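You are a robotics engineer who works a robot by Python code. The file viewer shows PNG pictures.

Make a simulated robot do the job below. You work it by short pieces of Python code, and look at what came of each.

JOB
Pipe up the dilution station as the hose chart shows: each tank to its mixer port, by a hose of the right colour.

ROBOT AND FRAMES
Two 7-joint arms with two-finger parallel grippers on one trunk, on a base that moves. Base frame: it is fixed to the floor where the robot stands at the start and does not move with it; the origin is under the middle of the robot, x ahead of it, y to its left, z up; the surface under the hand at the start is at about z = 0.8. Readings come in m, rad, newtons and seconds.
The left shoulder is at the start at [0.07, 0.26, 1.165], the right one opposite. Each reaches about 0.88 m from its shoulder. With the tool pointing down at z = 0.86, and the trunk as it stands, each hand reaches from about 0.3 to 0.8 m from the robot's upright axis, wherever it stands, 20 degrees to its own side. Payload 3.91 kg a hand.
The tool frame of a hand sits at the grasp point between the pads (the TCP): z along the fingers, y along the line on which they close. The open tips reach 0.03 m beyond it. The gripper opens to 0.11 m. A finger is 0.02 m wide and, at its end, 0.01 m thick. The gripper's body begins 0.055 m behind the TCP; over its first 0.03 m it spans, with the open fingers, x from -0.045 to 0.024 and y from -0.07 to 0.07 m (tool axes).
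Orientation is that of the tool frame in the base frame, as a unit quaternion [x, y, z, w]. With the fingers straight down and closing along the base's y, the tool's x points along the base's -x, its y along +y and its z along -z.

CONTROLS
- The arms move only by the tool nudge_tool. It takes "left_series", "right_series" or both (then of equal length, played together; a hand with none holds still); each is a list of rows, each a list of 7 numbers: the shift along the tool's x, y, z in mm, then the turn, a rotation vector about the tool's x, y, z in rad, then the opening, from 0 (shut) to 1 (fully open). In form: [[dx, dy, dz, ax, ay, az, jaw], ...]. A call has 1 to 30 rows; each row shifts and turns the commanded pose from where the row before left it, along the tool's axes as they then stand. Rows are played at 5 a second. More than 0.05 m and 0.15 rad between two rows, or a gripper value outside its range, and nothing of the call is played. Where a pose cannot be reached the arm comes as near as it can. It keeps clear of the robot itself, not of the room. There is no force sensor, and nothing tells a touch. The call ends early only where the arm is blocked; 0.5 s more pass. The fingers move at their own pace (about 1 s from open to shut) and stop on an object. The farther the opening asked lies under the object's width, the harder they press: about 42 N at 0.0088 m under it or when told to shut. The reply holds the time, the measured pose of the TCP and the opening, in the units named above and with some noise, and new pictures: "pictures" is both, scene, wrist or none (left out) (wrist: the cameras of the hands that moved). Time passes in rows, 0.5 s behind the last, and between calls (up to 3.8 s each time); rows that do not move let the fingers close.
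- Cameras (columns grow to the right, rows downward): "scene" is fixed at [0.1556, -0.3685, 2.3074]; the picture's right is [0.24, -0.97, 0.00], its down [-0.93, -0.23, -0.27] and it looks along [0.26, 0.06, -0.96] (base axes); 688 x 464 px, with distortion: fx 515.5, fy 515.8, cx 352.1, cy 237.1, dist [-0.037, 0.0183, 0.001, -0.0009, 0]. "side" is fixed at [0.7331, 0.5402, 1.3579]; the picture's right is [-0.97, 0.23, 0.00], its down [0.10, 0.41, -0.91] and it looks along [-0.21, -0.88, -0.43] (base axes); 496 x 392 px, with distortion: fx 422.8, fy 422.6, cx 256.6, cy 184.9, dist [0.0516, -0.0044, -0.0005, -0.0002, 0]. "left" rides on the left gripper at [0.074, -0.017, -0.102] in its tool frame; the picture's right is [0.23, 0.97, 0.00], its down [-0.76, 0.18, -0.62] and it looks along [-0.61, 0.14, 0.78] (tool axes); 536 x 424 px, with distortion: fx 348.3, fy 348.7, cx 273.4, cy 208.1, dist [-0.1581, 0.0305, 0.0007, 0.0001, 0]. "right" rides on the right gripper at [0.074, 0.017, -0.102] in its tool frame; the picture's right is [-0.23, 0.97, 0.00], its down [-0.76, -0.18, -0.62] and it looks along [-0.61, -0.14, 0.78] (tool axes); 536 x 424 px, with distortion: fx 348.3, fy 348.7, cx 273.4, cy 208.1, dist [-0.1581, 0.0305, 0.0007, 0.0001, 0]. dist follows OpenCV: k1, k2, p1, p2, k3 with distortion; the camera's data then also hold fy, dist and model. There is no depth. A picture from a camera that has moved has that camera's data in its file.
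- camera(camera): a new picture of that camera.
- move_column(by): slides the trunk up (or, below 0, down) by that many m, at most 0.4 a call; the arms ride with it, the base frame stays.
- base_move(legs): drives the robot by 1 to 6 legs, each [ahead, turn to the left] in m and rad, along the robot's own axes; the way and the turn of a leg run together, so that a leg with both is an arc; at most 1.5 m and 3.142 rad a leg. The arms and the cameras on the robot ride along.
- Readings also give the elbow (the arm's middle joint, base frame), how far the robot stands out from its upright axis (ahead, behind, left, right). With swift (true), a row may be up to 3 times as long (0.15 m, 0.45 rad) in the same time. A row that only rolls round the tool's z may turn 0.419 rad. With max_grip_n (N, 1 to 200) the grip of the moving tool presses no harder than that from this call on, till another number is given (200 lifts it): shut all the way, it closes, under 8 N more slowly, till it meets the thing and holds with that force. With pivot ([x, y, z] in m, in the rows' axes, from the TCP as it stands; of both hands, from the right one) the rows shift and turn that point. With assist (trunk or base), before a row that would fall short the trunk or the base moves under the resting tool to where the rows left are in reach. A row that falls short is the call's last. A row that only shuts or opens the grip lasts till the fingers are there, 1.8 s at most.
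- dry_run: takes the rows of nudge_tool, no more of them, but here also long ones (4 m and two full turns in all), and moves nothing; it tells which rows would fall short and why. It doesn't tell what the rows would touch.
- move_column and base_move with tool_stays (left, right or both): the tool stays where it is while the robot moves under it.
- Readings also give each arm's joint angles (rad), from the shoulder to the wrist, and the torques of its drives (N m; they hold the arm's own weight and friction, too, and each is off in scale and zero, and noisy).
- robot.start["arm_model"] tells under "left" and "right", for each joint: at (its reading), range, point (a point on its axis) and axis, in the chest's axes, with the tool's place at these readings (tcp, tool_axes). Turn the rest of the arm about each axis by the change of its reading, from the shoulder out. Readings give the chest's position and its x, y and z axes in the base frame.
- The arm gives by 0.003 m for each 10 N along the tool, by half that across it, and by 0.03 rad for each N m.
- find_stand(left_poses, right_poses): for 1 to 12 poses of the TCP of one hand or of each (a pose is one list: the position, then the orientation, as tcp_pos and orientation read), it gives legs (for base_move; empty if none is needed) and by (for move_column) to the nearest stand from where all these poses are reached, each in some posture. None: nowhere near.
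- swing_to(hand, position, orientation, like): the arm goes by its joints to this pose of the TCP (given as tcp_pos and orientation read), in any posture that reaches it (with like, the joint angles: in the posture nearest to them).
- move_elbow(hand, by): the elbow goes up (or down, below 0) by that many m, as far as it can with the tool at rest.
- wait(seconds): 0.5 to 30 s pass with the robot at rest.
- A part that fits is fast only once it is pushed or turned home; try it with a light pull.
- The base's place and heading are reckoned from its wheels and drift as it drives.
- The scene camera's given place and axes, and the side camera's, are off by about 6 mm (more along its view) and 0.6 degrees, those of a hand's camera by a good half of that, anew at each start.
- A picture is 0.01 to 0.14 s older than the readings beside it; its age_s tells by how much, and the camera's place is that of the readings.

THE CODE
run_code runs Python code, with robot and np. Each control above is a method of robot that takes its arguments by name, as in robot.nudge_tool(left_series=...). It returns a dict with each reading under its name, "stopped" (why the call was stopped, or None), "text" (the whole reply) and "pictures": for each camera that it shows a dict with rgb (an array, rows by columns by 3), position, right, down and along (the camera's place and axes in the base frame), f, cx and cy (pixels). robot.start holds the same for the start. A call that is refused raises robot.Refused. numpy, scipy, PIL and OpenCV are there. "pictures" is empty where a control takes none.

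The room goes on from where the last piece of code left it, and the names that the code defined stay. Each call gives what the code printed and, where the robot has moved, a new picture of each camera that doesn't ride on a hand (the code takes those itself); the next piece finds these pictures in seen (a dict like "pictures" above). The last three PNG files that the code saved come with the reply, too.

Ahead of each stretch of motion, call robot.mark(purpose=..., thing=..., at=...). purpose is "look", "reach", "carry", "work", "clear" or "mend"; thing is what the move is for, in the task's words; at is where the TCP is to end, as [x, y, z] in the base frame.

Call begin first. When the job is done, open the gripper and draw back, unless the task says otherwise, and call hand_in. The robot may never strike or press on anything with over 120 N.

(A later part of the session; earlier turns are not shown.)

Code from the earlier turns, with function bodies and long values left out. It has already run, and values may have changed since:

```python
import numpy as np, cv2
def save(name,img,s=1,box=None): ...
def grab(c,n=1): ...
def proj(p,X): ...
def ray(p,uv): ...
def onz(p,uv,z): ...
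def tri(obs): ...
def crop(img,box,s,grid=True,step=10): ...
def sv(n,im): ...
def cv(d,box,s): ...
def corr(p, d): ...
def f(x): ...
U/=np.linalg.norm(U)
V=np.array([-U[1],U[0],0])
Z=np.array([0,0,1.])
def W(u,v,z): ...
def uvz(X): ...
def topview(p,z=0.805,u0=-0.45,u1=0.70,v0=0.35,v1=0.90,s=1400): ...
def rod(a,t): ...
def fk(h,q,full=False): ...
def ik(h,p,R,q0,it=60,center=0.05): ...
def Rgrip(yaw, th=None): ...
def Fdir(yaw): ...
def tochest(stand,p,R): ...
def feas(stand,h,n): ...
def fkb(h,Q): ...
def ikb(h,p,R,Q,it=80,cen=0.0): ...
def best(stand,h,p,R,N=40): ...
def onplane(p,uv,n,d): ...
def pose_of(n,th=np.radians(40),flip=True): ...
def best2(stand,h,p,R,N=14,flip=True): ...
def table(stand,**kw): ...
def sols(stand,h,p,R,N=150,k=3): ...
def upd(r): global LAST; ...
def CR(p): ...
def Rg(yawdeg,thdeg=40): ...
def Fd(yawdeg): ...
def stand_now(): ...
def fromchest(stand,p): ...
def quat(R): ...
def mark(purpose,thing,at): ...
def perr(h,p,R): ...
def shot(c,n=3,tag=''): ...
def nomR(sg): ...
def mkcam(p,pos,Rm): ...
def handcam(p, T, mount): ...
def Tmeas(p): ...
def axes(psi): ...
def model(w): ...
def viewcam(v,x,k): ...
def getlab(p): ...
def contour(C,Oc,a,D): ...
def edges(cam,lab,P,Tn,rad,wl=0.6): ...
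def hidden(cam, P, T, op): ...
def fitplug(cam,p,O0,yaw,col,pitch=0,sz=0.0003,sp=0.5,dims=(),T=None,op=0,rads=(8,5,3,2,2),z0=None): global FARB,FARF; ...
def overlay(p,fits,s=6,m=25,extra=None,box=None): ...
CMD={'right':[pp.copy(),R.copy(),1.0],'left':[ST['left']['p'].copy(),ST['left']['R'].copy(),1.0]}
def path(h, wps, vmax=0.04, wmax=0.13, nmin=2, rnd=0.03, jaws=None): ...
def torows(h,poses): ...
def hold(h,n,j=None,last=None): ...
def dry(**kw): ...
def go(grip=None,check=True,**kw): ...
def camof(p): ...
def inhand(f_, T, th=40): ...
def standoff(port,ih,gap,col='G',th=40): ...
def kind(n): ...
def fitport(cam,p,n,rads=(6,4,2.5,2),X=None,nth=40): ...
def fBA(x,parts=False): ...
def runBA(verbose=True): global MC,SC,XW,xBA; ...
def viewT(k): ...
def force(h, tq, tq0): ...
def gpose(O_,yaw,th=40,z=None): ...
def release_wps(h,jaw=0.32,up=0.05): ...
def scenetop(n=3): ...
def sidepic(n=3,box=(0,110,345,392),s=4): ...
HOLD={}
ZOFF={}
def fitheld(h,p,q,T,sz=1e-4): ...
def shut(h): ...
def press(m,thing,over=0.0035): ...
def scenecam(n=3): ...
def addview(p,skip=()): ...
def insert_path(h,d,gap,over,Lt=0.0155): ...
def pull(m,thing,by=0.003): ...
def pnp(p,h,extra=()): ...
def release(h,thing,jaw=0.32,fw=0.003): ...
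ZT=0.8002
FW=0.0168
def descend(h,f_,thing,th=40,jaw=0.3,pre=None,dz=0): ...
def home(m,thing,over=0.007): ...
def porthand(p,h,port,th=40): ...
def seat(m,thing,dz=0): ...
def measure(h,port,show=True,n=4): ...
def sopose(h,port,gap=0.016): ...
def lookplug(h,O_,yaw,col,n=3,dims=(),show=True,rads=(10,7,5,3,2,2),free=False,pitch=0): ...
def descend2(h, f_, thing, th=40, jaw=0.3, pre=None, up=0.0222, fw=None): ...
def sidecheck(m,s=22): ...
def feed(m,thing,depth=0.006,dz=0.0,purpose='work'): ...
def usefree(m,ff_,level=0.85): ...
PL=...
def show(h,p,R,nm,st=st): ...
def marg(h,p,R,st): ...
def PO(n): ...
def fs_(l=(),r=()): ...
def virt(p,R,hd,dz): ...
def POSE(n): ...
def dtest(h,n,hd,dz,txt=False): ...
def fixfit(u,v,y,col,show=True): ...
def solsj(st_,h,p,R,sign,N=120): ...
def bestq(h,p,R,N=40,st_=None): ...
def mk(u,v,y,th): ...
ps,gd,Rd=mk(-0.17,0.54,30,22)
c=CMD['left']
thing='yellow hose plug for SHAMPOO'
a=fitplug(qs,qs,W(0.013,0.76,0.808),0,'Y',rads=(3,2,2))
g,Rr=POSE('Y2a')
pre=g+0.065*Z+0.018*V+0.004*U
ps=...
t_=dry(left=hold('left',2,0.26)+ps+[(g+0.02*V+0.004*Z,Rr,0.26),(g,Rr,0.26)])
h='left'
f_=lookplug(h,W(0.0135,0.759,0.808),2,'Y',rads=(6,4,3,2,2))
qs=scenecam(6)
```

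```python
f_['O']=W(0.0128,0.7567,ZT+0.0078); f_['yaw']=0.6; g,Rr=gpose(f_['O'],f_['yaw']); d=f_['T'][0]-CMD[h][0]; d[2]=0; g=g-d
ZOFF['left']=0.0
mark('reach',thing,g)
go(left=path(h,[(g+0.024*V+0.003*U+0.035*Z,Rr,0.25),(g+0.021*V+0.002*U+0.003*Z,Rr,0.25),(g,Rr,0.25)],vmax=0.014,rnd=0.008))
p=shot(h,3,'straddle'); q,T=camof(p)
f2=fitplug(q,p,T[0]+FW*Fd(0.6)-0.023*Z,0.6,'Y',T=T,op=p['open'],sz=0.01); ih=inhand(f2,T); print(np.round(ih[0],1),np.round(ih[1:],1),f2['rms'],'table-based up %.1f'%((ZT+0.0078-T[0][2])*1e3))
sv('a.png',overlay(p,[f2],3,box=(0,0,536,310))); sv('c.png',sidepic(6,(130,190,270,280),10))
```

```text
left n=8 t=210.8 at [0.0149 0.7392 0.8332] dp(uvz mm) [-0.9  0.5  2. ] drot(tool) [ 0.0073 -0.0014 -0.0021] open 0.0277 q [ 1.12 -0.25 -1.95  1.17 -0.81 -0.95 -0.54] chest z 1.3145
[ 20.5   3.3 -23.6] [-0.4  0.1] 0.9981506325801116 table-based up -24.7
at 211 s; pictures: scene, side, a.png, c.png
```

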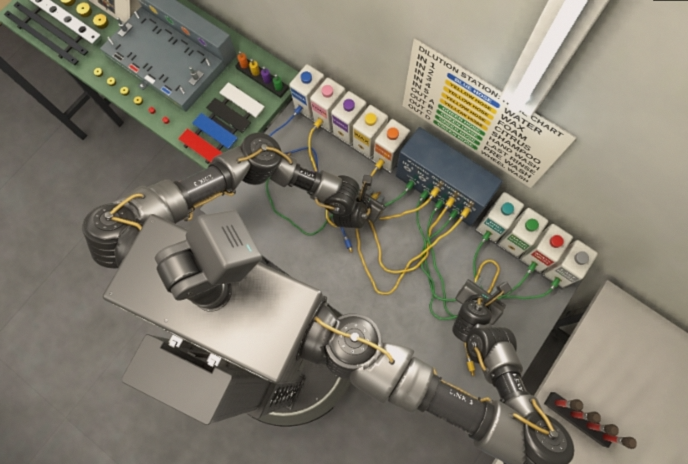

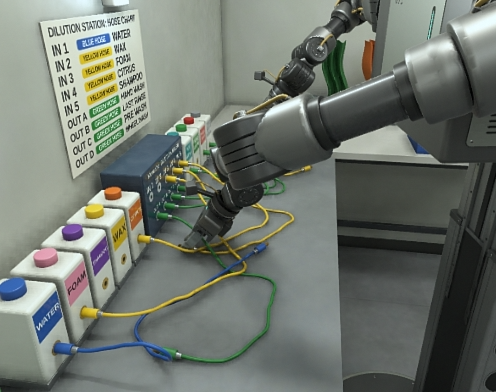

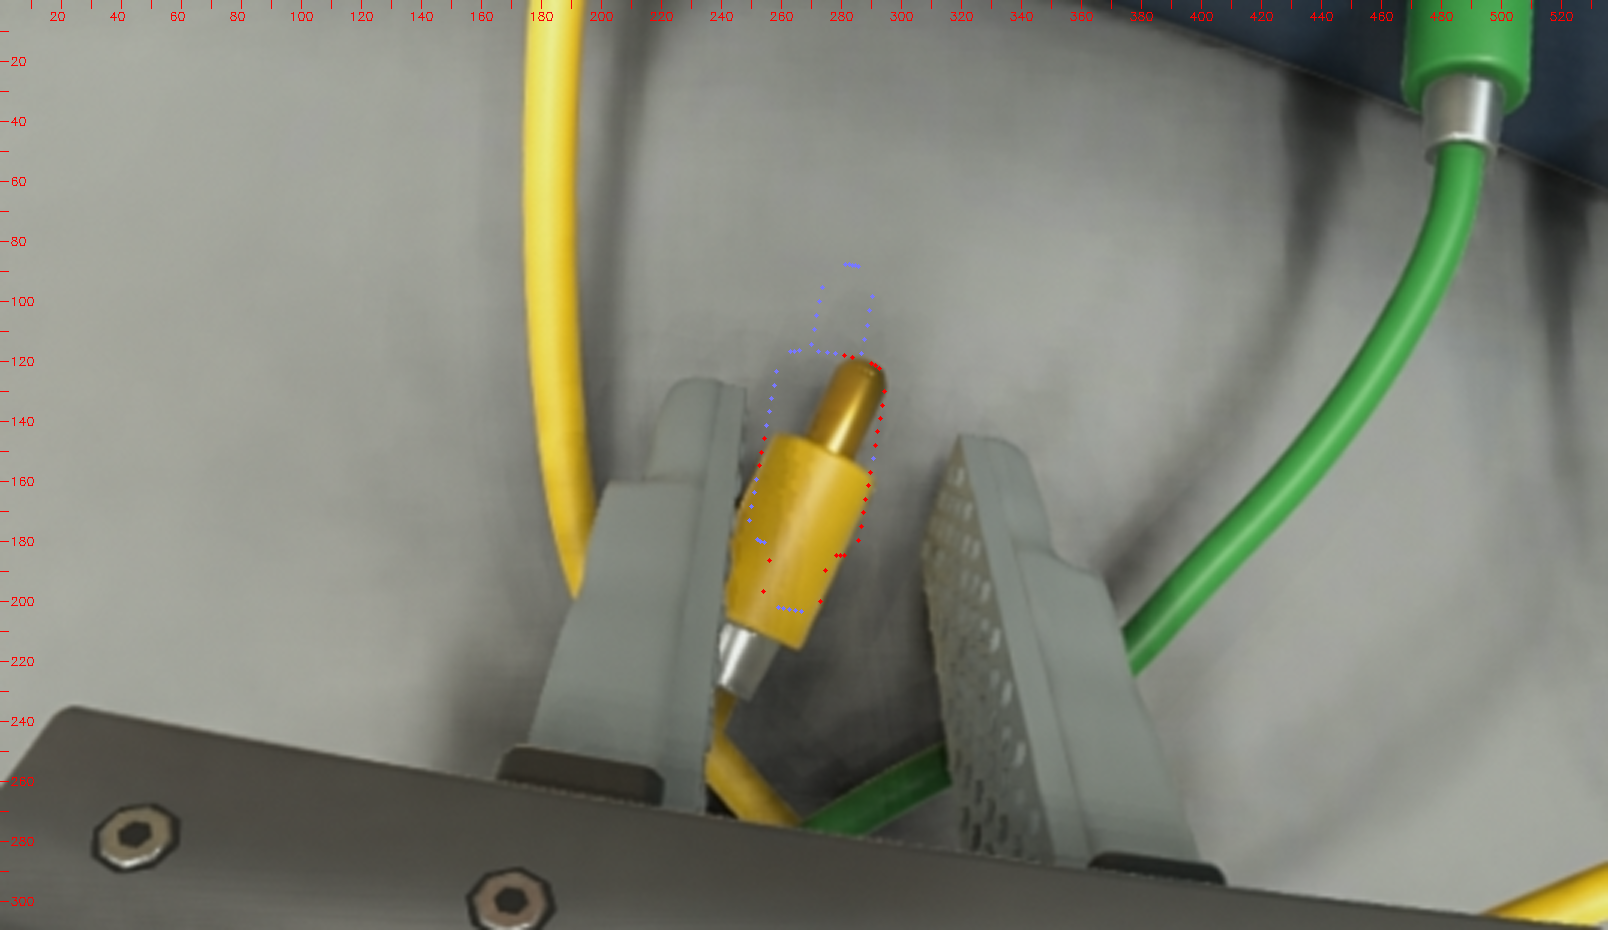

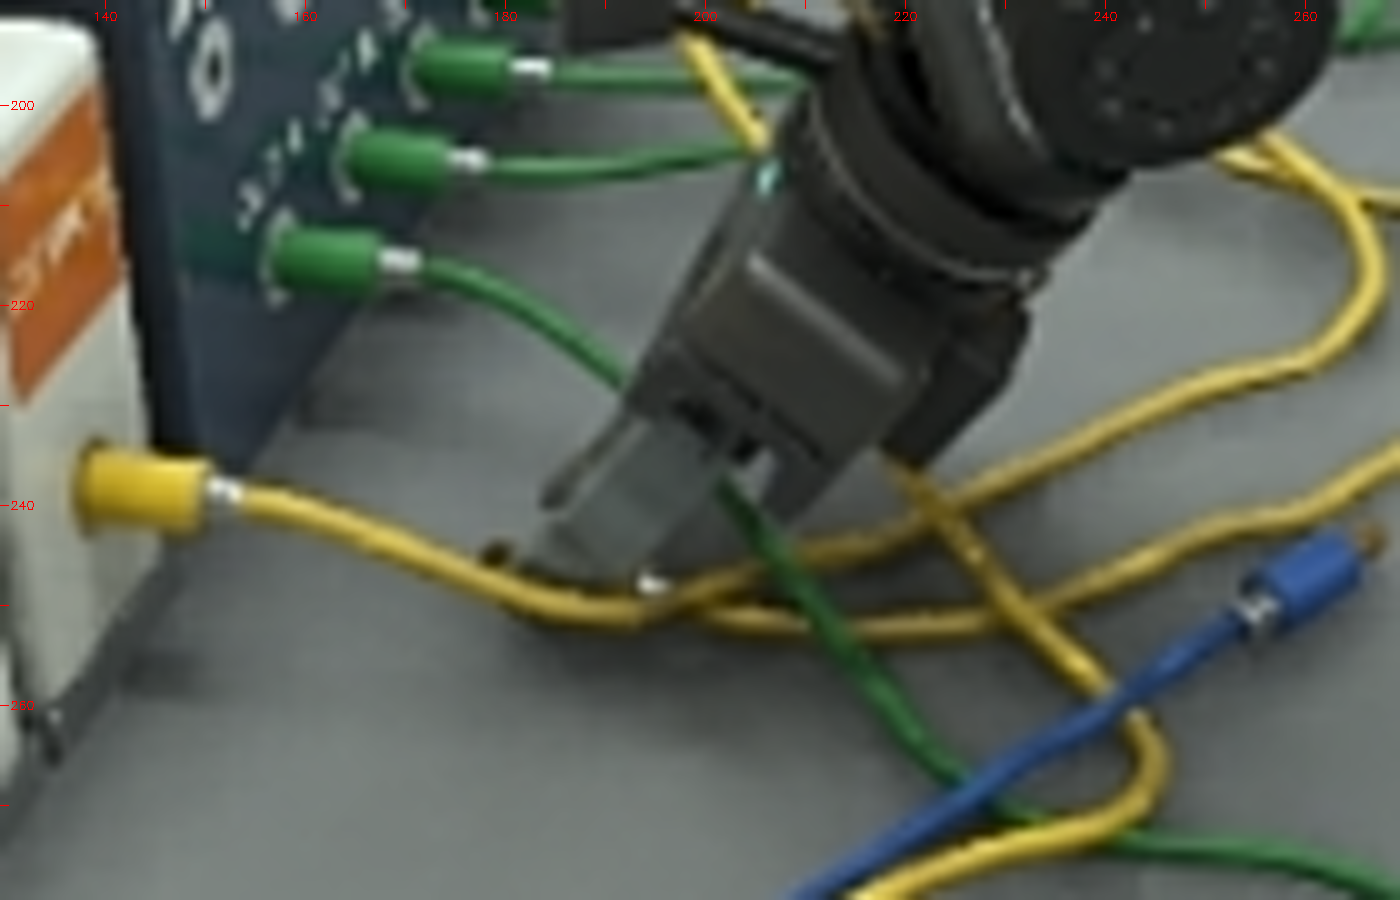

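```python
O0=onz(q,np.array([264.,181.]),0.808); O0=np.array(O0).reshape(-1)
f2=fitplug(q,p,O0,-17,'Y',T=T,op=p['open'],sz=0.004,sp=10,rads=(8,5,3,2,2)); ih=inhand(f2,T); print(uvz(f2['O']),f2['yaw'],f2['pitch'],np.round(ih[0],1),np.round(ih[1:],1),f2['rms'],'T',uvz(T[0]),'cmd',uvz(CMD[h][0]))
sv('a.png',overlay(p,[f2],5,box=(150,90,400,300)))
```

```text
[0.0085 0.7467 0.8101] -13.595783890674504 -0.010782942953802194 [  7.5   5.5 -22.5] [-14.5   0.1] 0.07883588717441595 T [0.0142 0.7394 0.8327] cmd [0.0158 0.7387 0.8312]
at 211 s; pictures: a.png
```

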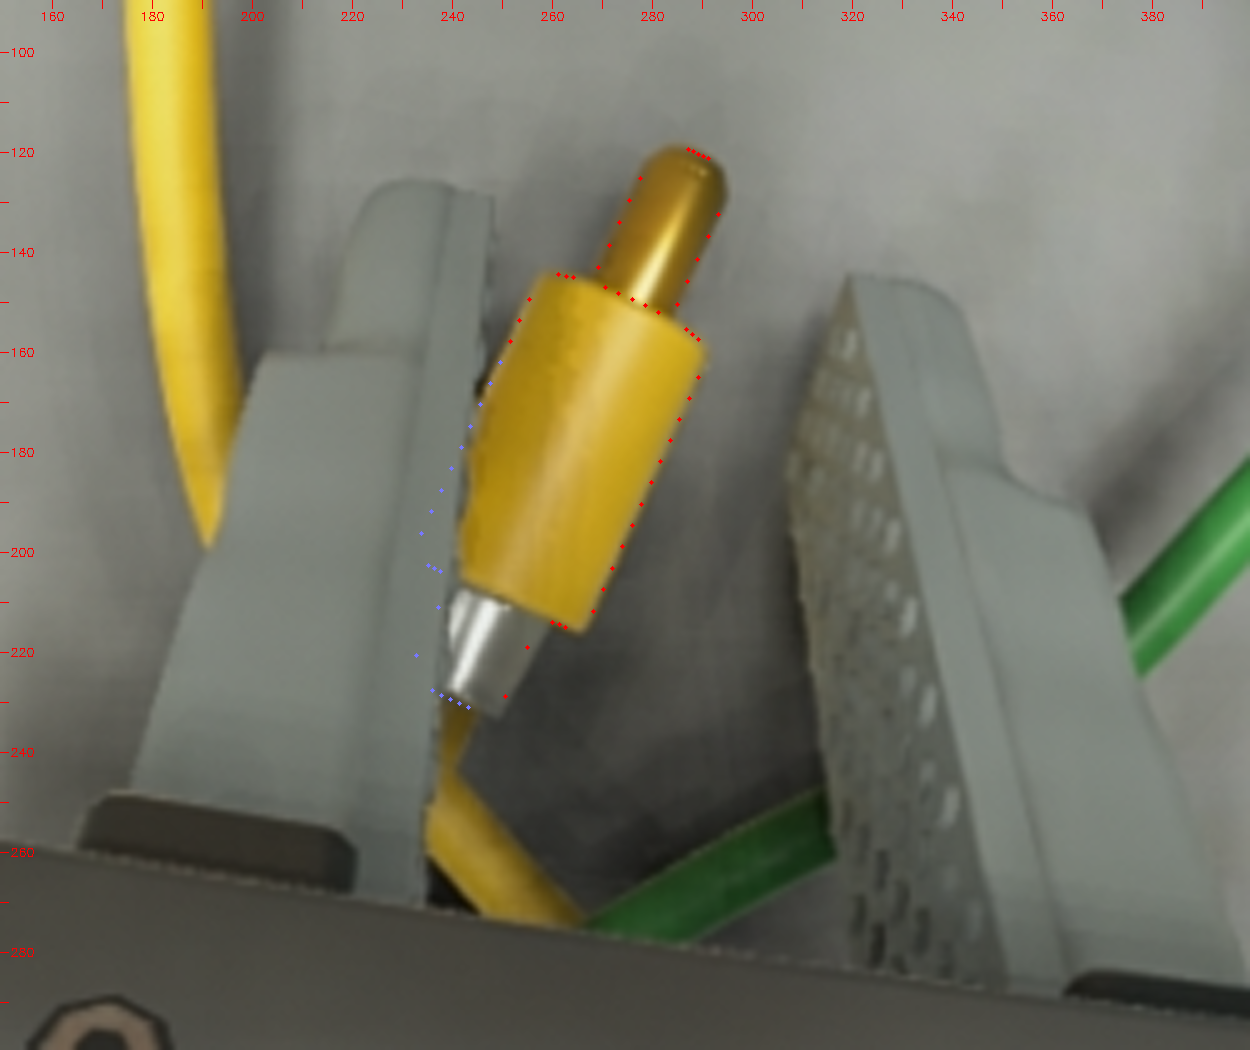

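```python
c=CMD[h]; mark('mend',thing,c[0]+0.036*V+0.01*U)
go(left=[(c[0]-0.003*U-0.001*Z,c[1],0.0)],grip=40)
c=CMD[h]; p1_=c[0]+0.045*V+0.012*U
go(left=path(h,[(p1_,c[1],0)],vmax=0.018))
c=CMD[h]; go(left=[(c[0],c[1],0.2)])
p=shot(h,3,'regrip'); q,T=camof(p)
f2=fitplug(q,p,T[0]+0.0075*Fd(0)-0.023*Z,0.6,'Y',T=T,op=p['open'],sz=0.004,sp=10,rads=(10,7,5,3,2,2)); ih=inhand(f2,T); print(uvz(f2['O']),np.round(ih[0],1),np.round(ih[1:],1),f2['rms'],'table-based up %.1f'%((ZT+0.0078-T[0][2])*1e3))
sv('a.png',overlay(p,[f2],3,box=(0,0,536,310)))
```

```text
left n=1 t=211.7 at [0.0127 0.7406 0.8309] dp(uvz mm) [-0.1  1.9  0.7] drot(tool) [ 0.0071 -0.0007 -0.0018] open 0.0147 q [ 1.12 -0.24 -1.96  1.17 -0.8  -0.95 -0.54] chest z 1.3145
left n=5 t=213.2 at [0.0239 0.7854 0.8314] dp(uvz mm) [-0.9  1.7  1.2] drot(tool) [ 0.0066 -0.0051 -0.0024] open 0.0146 q [ 1.11 -0.32 -1.95  0.93 -0.69 -0.81 -0.7 ] chest z 1.3141
left n=1 t=213.7 at [0.0245 0.7847 0.8303] dp(uvz mm) [-0.3  1.   0.1] drot(tool) [ 0.0073 -0.0014 -0.0021] open 0.0214 q [ 1.11 -0.31 -1.96  0.93 -0.69 -0.81 -0.7 ] chest z 1.3141
[0.0258 0.7904 0.8106] [  6.1  -2.  -19.1] [ 8.  -1.7] 0.09329809019927929 table-based up -21.7
at 214 s; pictures: scene, side, a.png
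```

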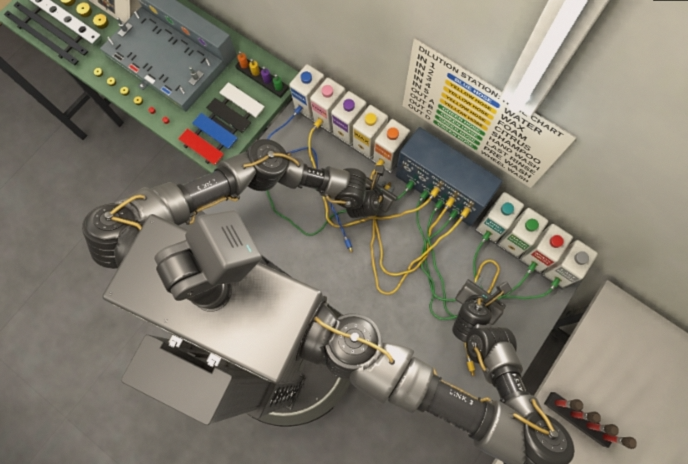

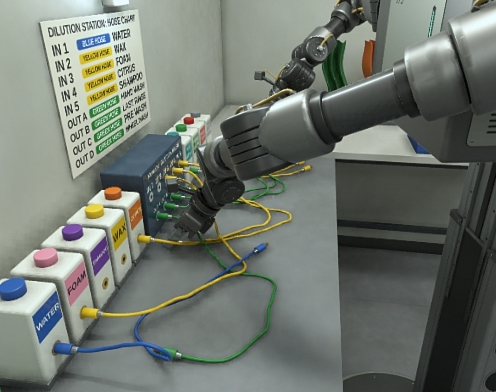

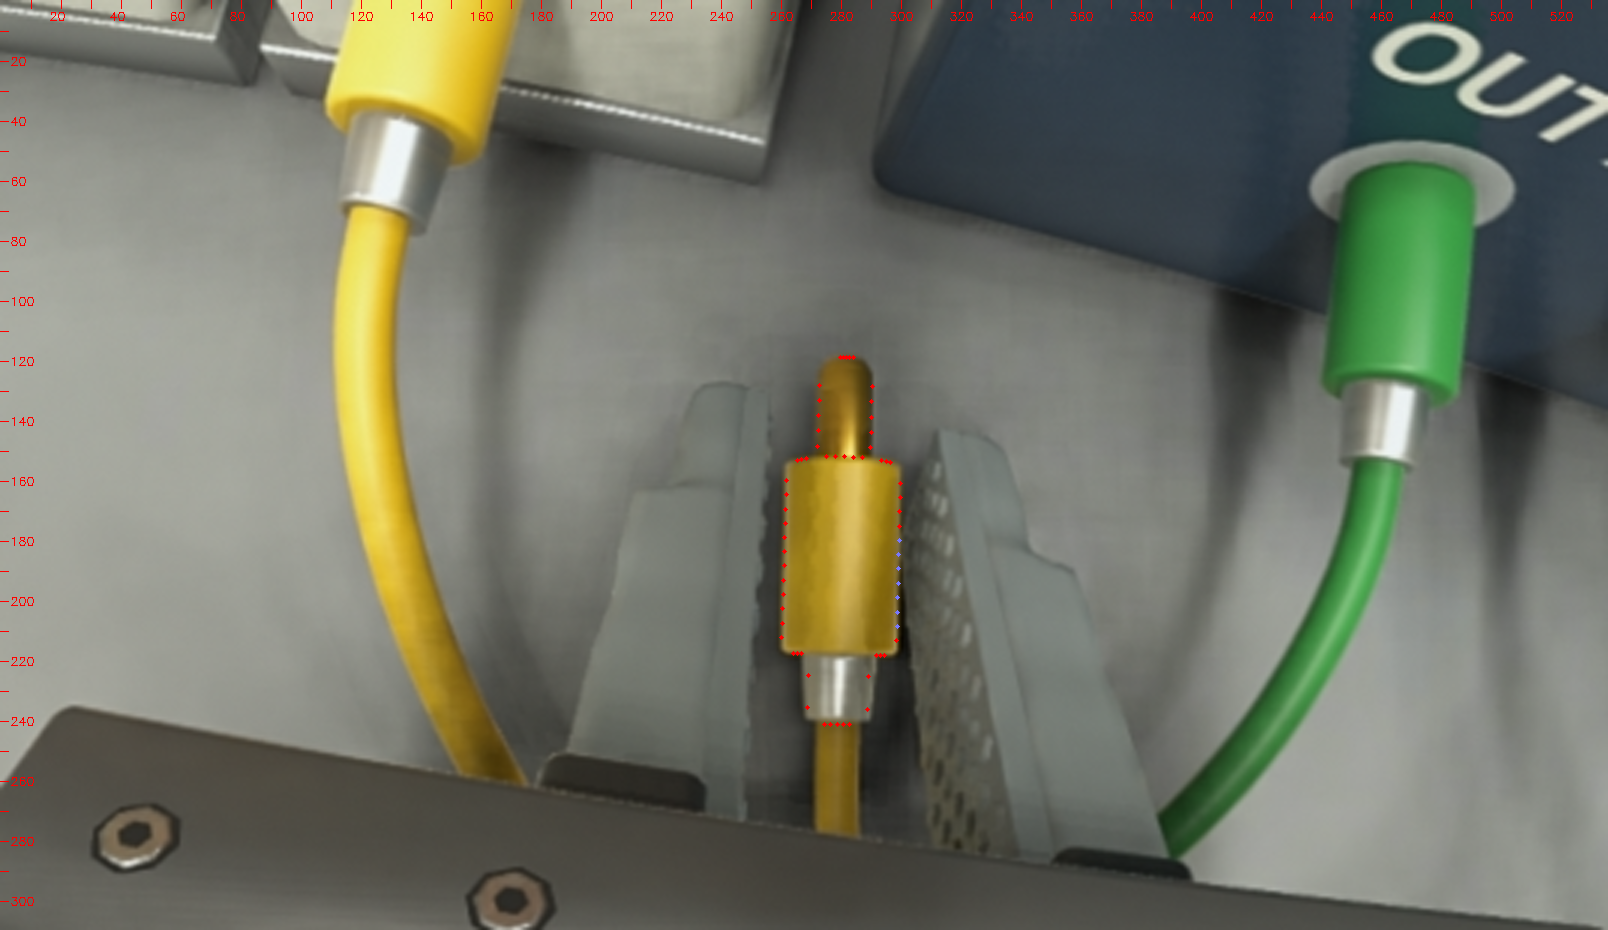

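```python
c=CMD[h]; tg=c[0]-0.011*Fd(8)+0.0018*U+0.002*Z; mark('mend',thing,tg)
go(left=path(h,[(tg,Rg(5),0.22)],vmax=0.008))
p=shot(h,4,'straddle'); q,T=camof(p)
f2=fitplug(q,p,T[0]+0.017*Fd(5)-0.0215*Z,7,'Y',T=T,op=p['open'],sz=0.01,sp=10,rads=(10,7,5,3,2,2)); ih=inhand(f2,T); print(uvz(f2['O']),np.round(ih[0],1),np.round(ih[1:],1),f2['rms'],'table-based up %.1f'%((ZT+0.0078-T[0][2])*1e3))
sv('a.png',overlay(p,[f2],3,box=(0,0,536,310)))
```

```text
left n=3 t=214.9 at [0.0276 0.7726 0.8337] dp(uvz mm) [-0.5 -0.2  1.5] drot(tool) [ 0.0015 -0.0025  0.0016] open 0.0246 q [ 1.08 -0.33 -1.9   0.93 -0.76 -0.89 -0.64] chest z 1.3141
[0.0273 0.7904 0.8105] [ 18.   -1.3 -22.9] [ 3.8 -0.7] 0.18145298252043401 table-based up -25.4
at 215 s; pictures: scene, side, a.png
```

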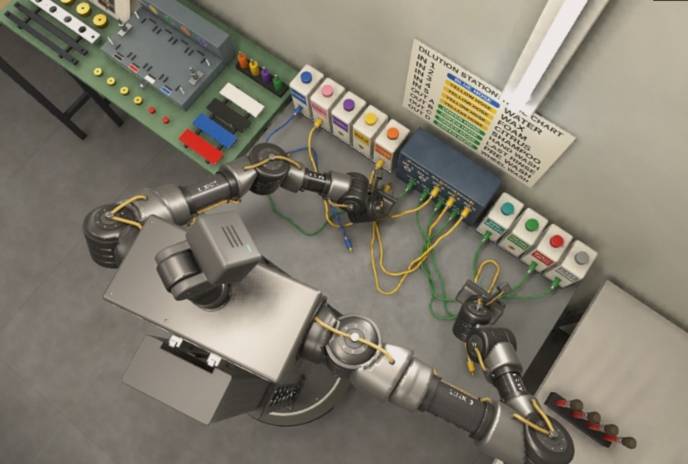

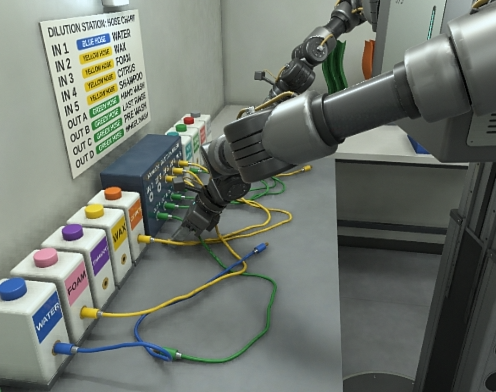

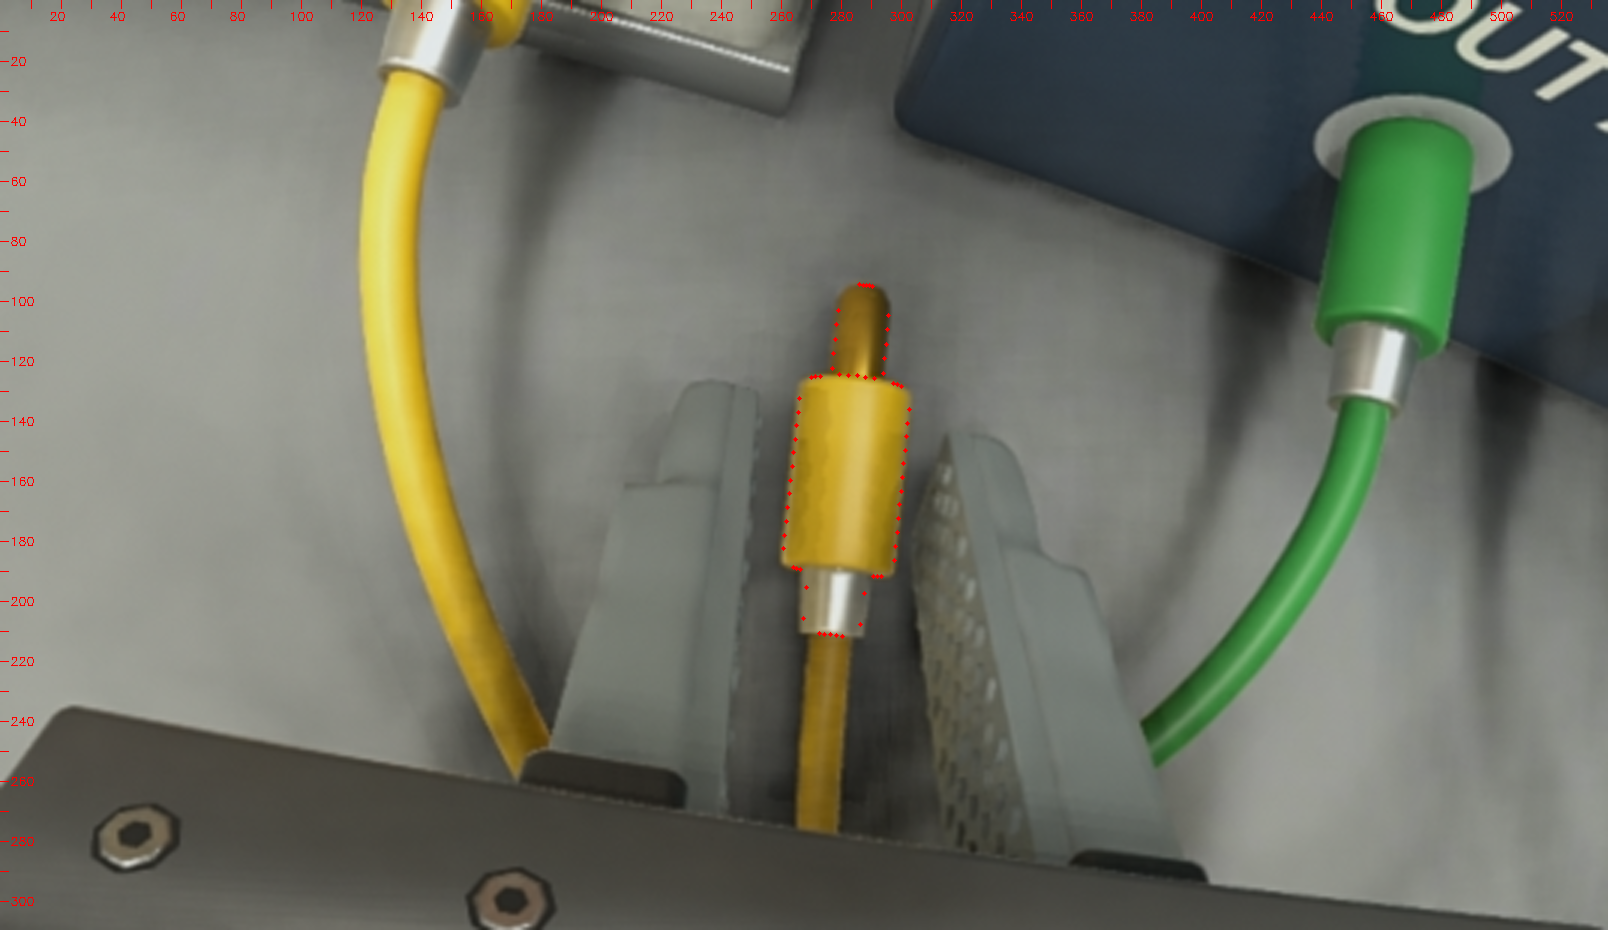

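```python
HOLD[h]=dict(col='Y',th=40,up=-0.0229,ih=np.array([0.018,0,-0.0229])); f3=shut(h)
tg,Rr=sopose(h,'SHAMPOO'); mark('carry',thing,tg); c=CMD[h]
go(left=path(h,[(c[0]+0.065*Z-0.005*U,c[1],0),(W(-0.04,0.765,0.925),Rg(15),0),(W(-0.13,0.752,0.905),Rg(15),0)],vmax=0.028,rnd=0.025))
sv('a.png',crop(shot('left',2)['rgb'],(0,0,536,330),3))
qs=scenecam(6); sv('b.png',topview(qs,z=0.806,u0=-0.40,u1=0.35,v0=0.40,v1=0.88,s=2100))
sv('c.png',sidepic(4,(100,150,345,392),5))
```

```text
left n=1 t=215.5 at [0.0276 0.7729 0.8335] dp(uvz mm) [-0.5  0.1  1.3] drot(tool) [ 0.0015 -0.0025  0.0016] open 0.0146 q [ 1.08 -0.33 -1.9   0.93 -0.76 -0.88 -0.64] chest z 1.3141
held [ 17.7   0.3 -22.9] [ 1.3 -0.3] rms 0.11
left n=10 t=217.9 at [-0.1328  0.7517  0.9045] dp(uvz mm) [-2.8 -0.3 -0.5] drot(tool) [-0.0007  0.0056 -0.0002] open 0.0146 q [ 1.12  0.07 -1.58  1.49 -1.32 -1.14 -0.24] chest z 1.3141
at 218 s; pictures: scene, side, a.png, b.png, c.png
```

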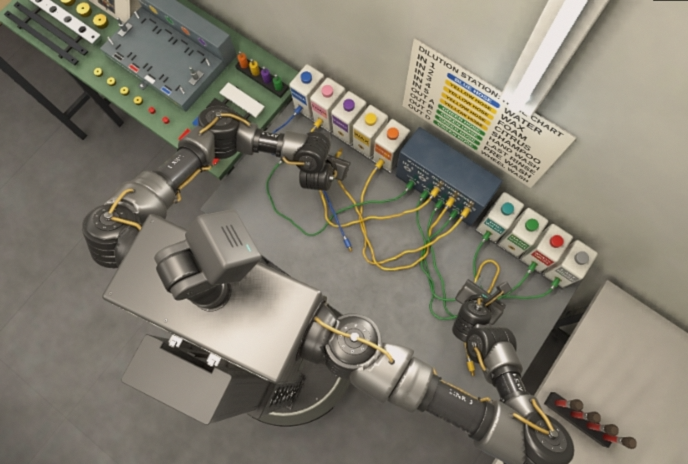

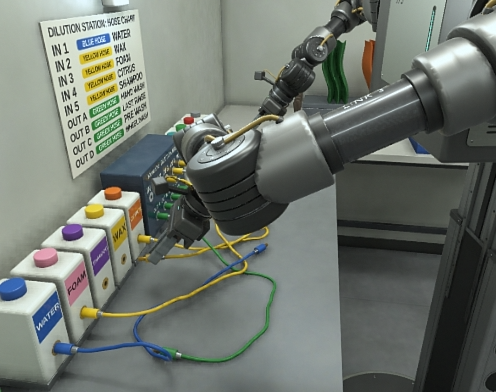

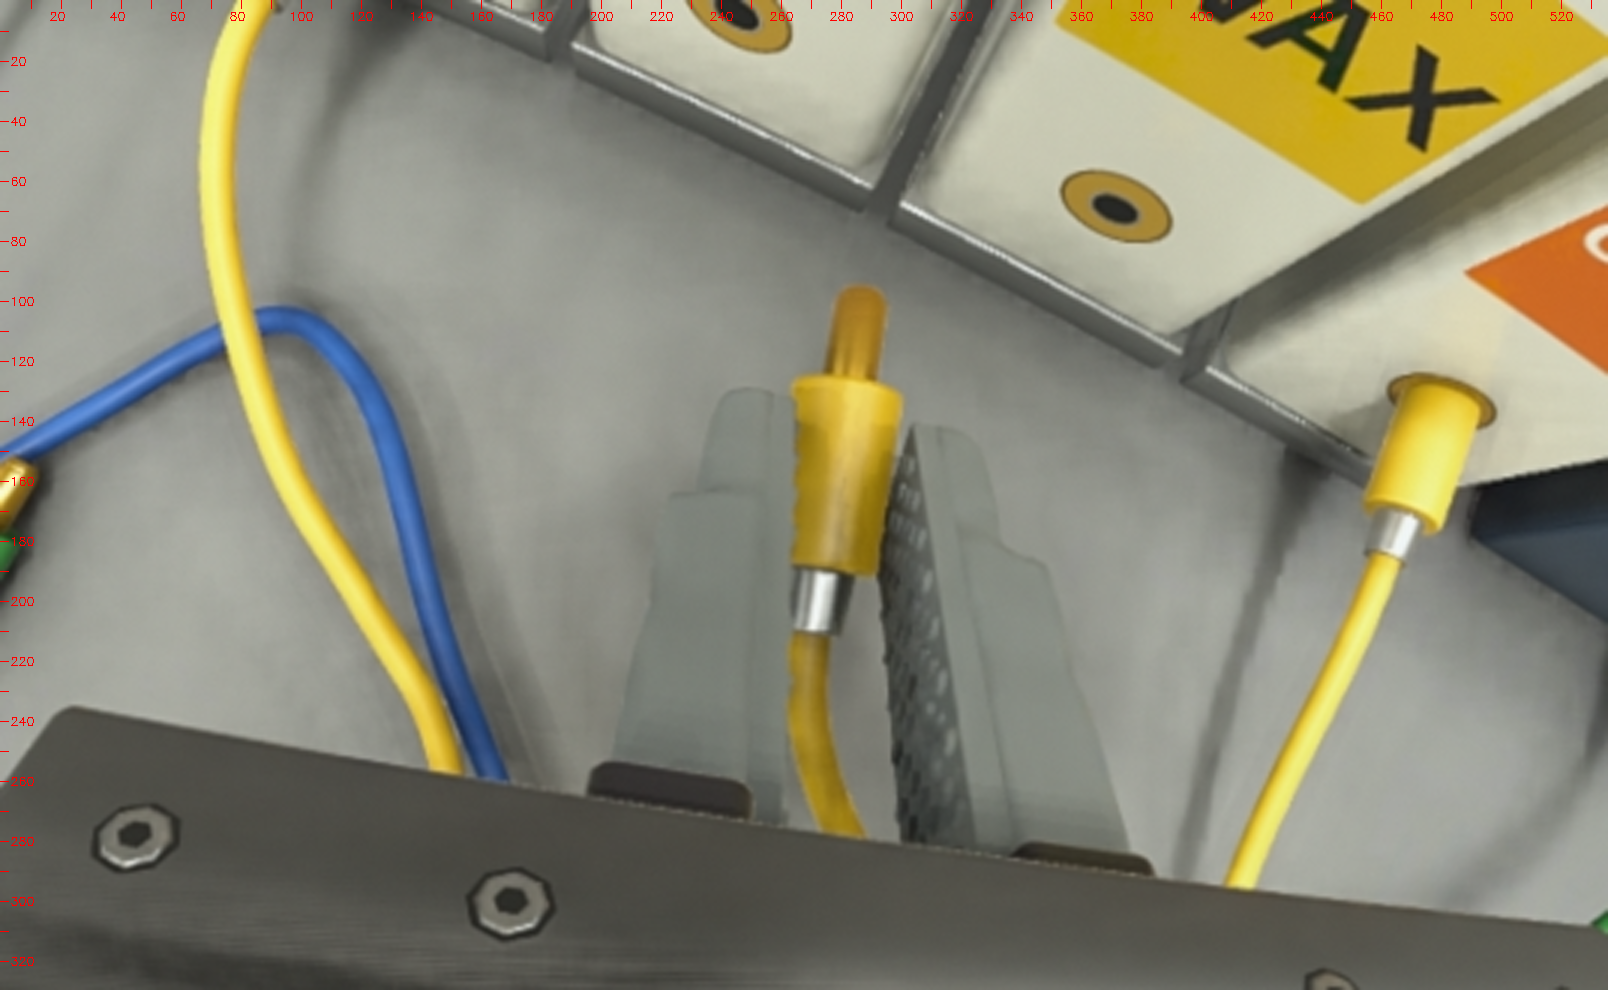

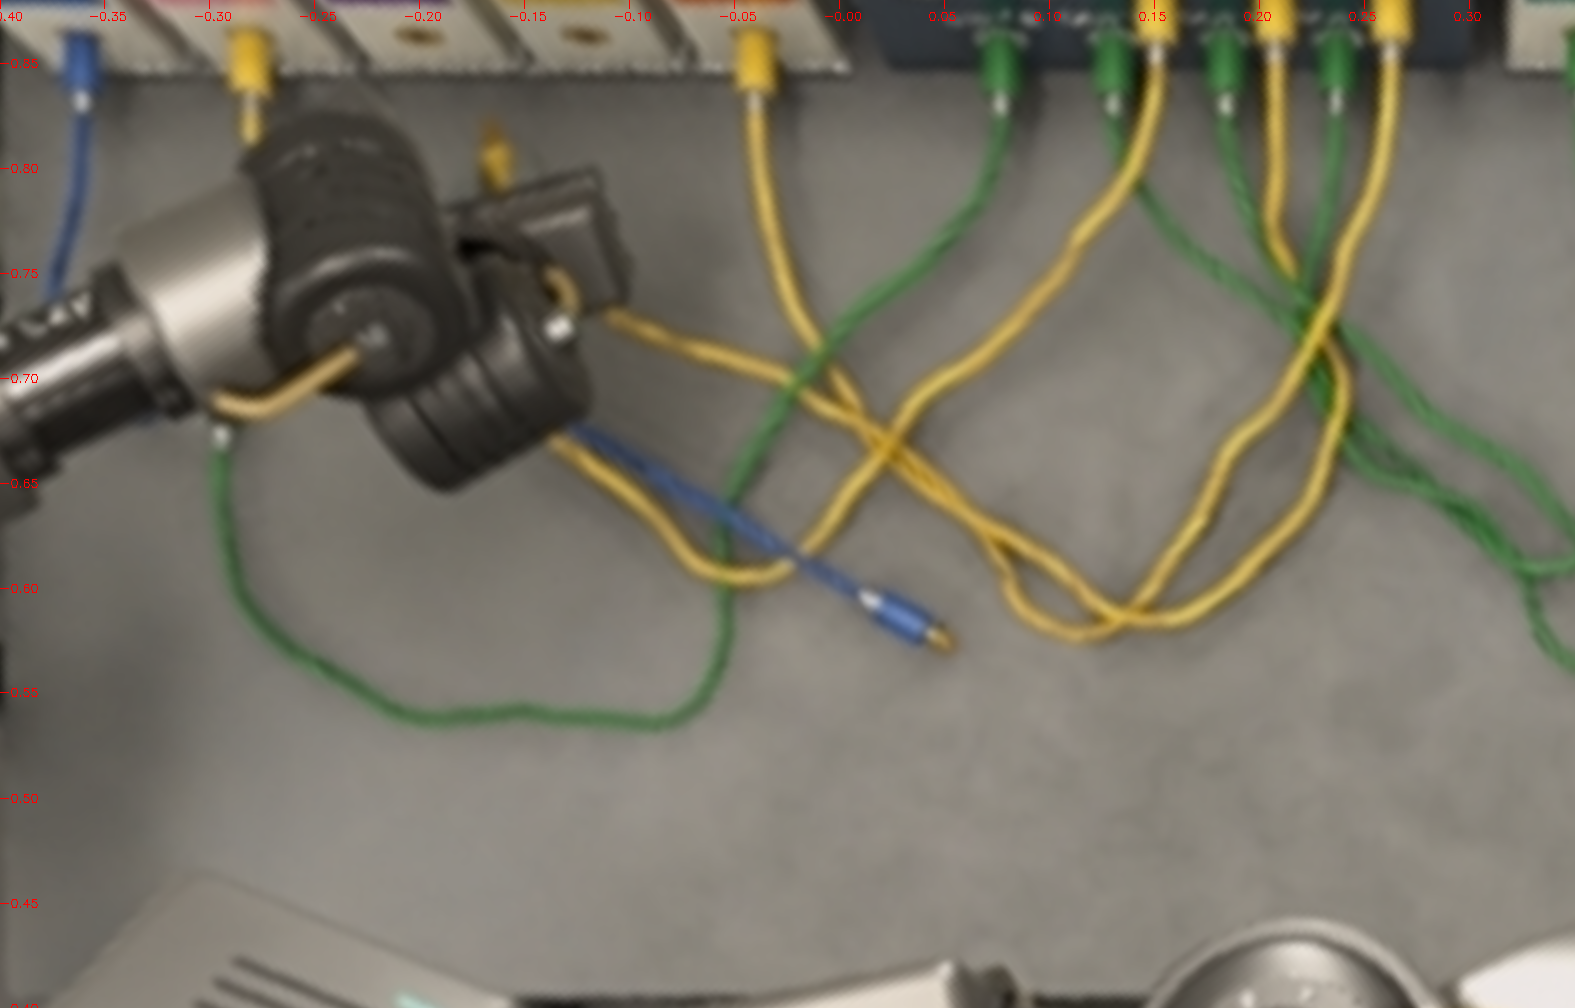

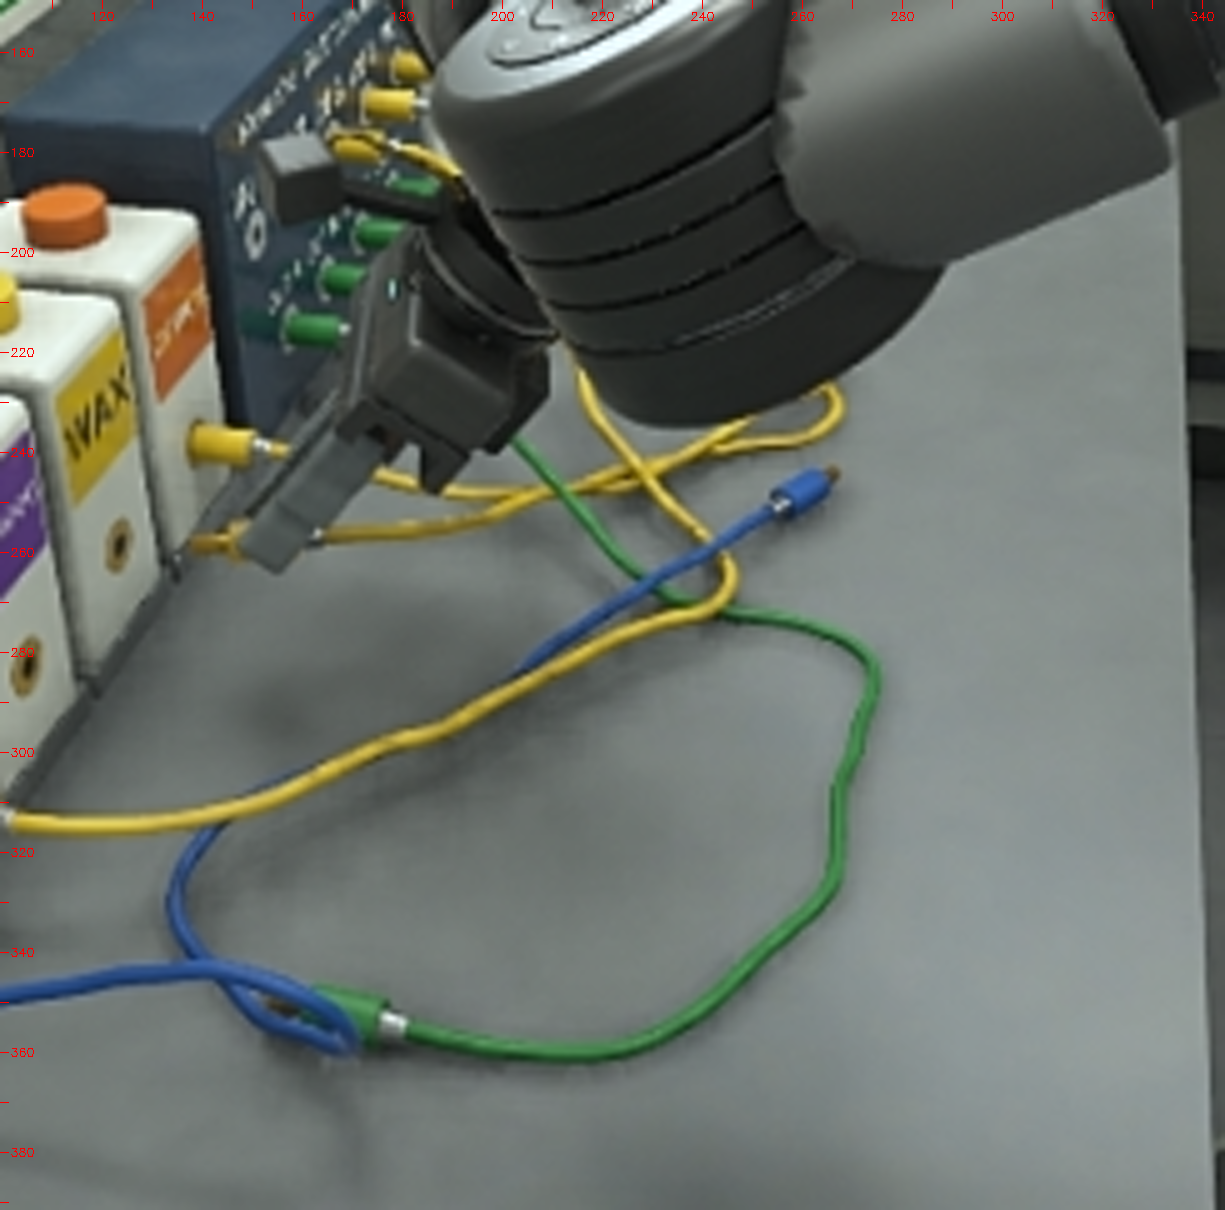

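```python
go(left=path(h,[(W(-0.176,0.762,0.881),Rg(3),0),(tg,Rr,0)],vmax=0.024,rnd=0.015))
m=measure(h,'SHAMPOO'); ff_=sidecheck(m)
qs=scenecam(6); sv('b.png',topview(qs,z=0.806,u0=-0.40,u1=0.35,v0=0.40,v1=0.88,s=2100))
```

```text
left n=5 t=219.3 at [-0.1862  0.7838  0.8738] dp(uvz mm) [-0.8 -0.5 -0.2] drot(tool) [0.001  0.0003 0.0026] open 0.0146 q [ 1.24  0.27 -1.89  1.52 -0.62 -0.86 -0.84] chest z 1.3141
pose corr [-0.1  1.   0. ] [ 0.1  0.8 -0.3] [('SHAMPOO', 1.0), ('WAX', 1.0)] [ 0.01  0.   11.02]
held [ 17.6   0.2 -23.2] [ 1.2 -0.3] rms 0.15 up: grasp -22.9 size-based -23.5 yaw 1.2
OFFSET du 0.2 dz -0.6 gap 15.4 T-cmd [-1.2  0.1 -0.1]
free (array([ 17.6725,   0.1581, -23.2966]), np.float64(1.1883094028044798), np.float64(-0.6513367882727609)) rms 0.13 port-tip [ 0.1 15.4 -0.3]
at 219 s; pictures: scene, side, a.png, c.png, b.png
```

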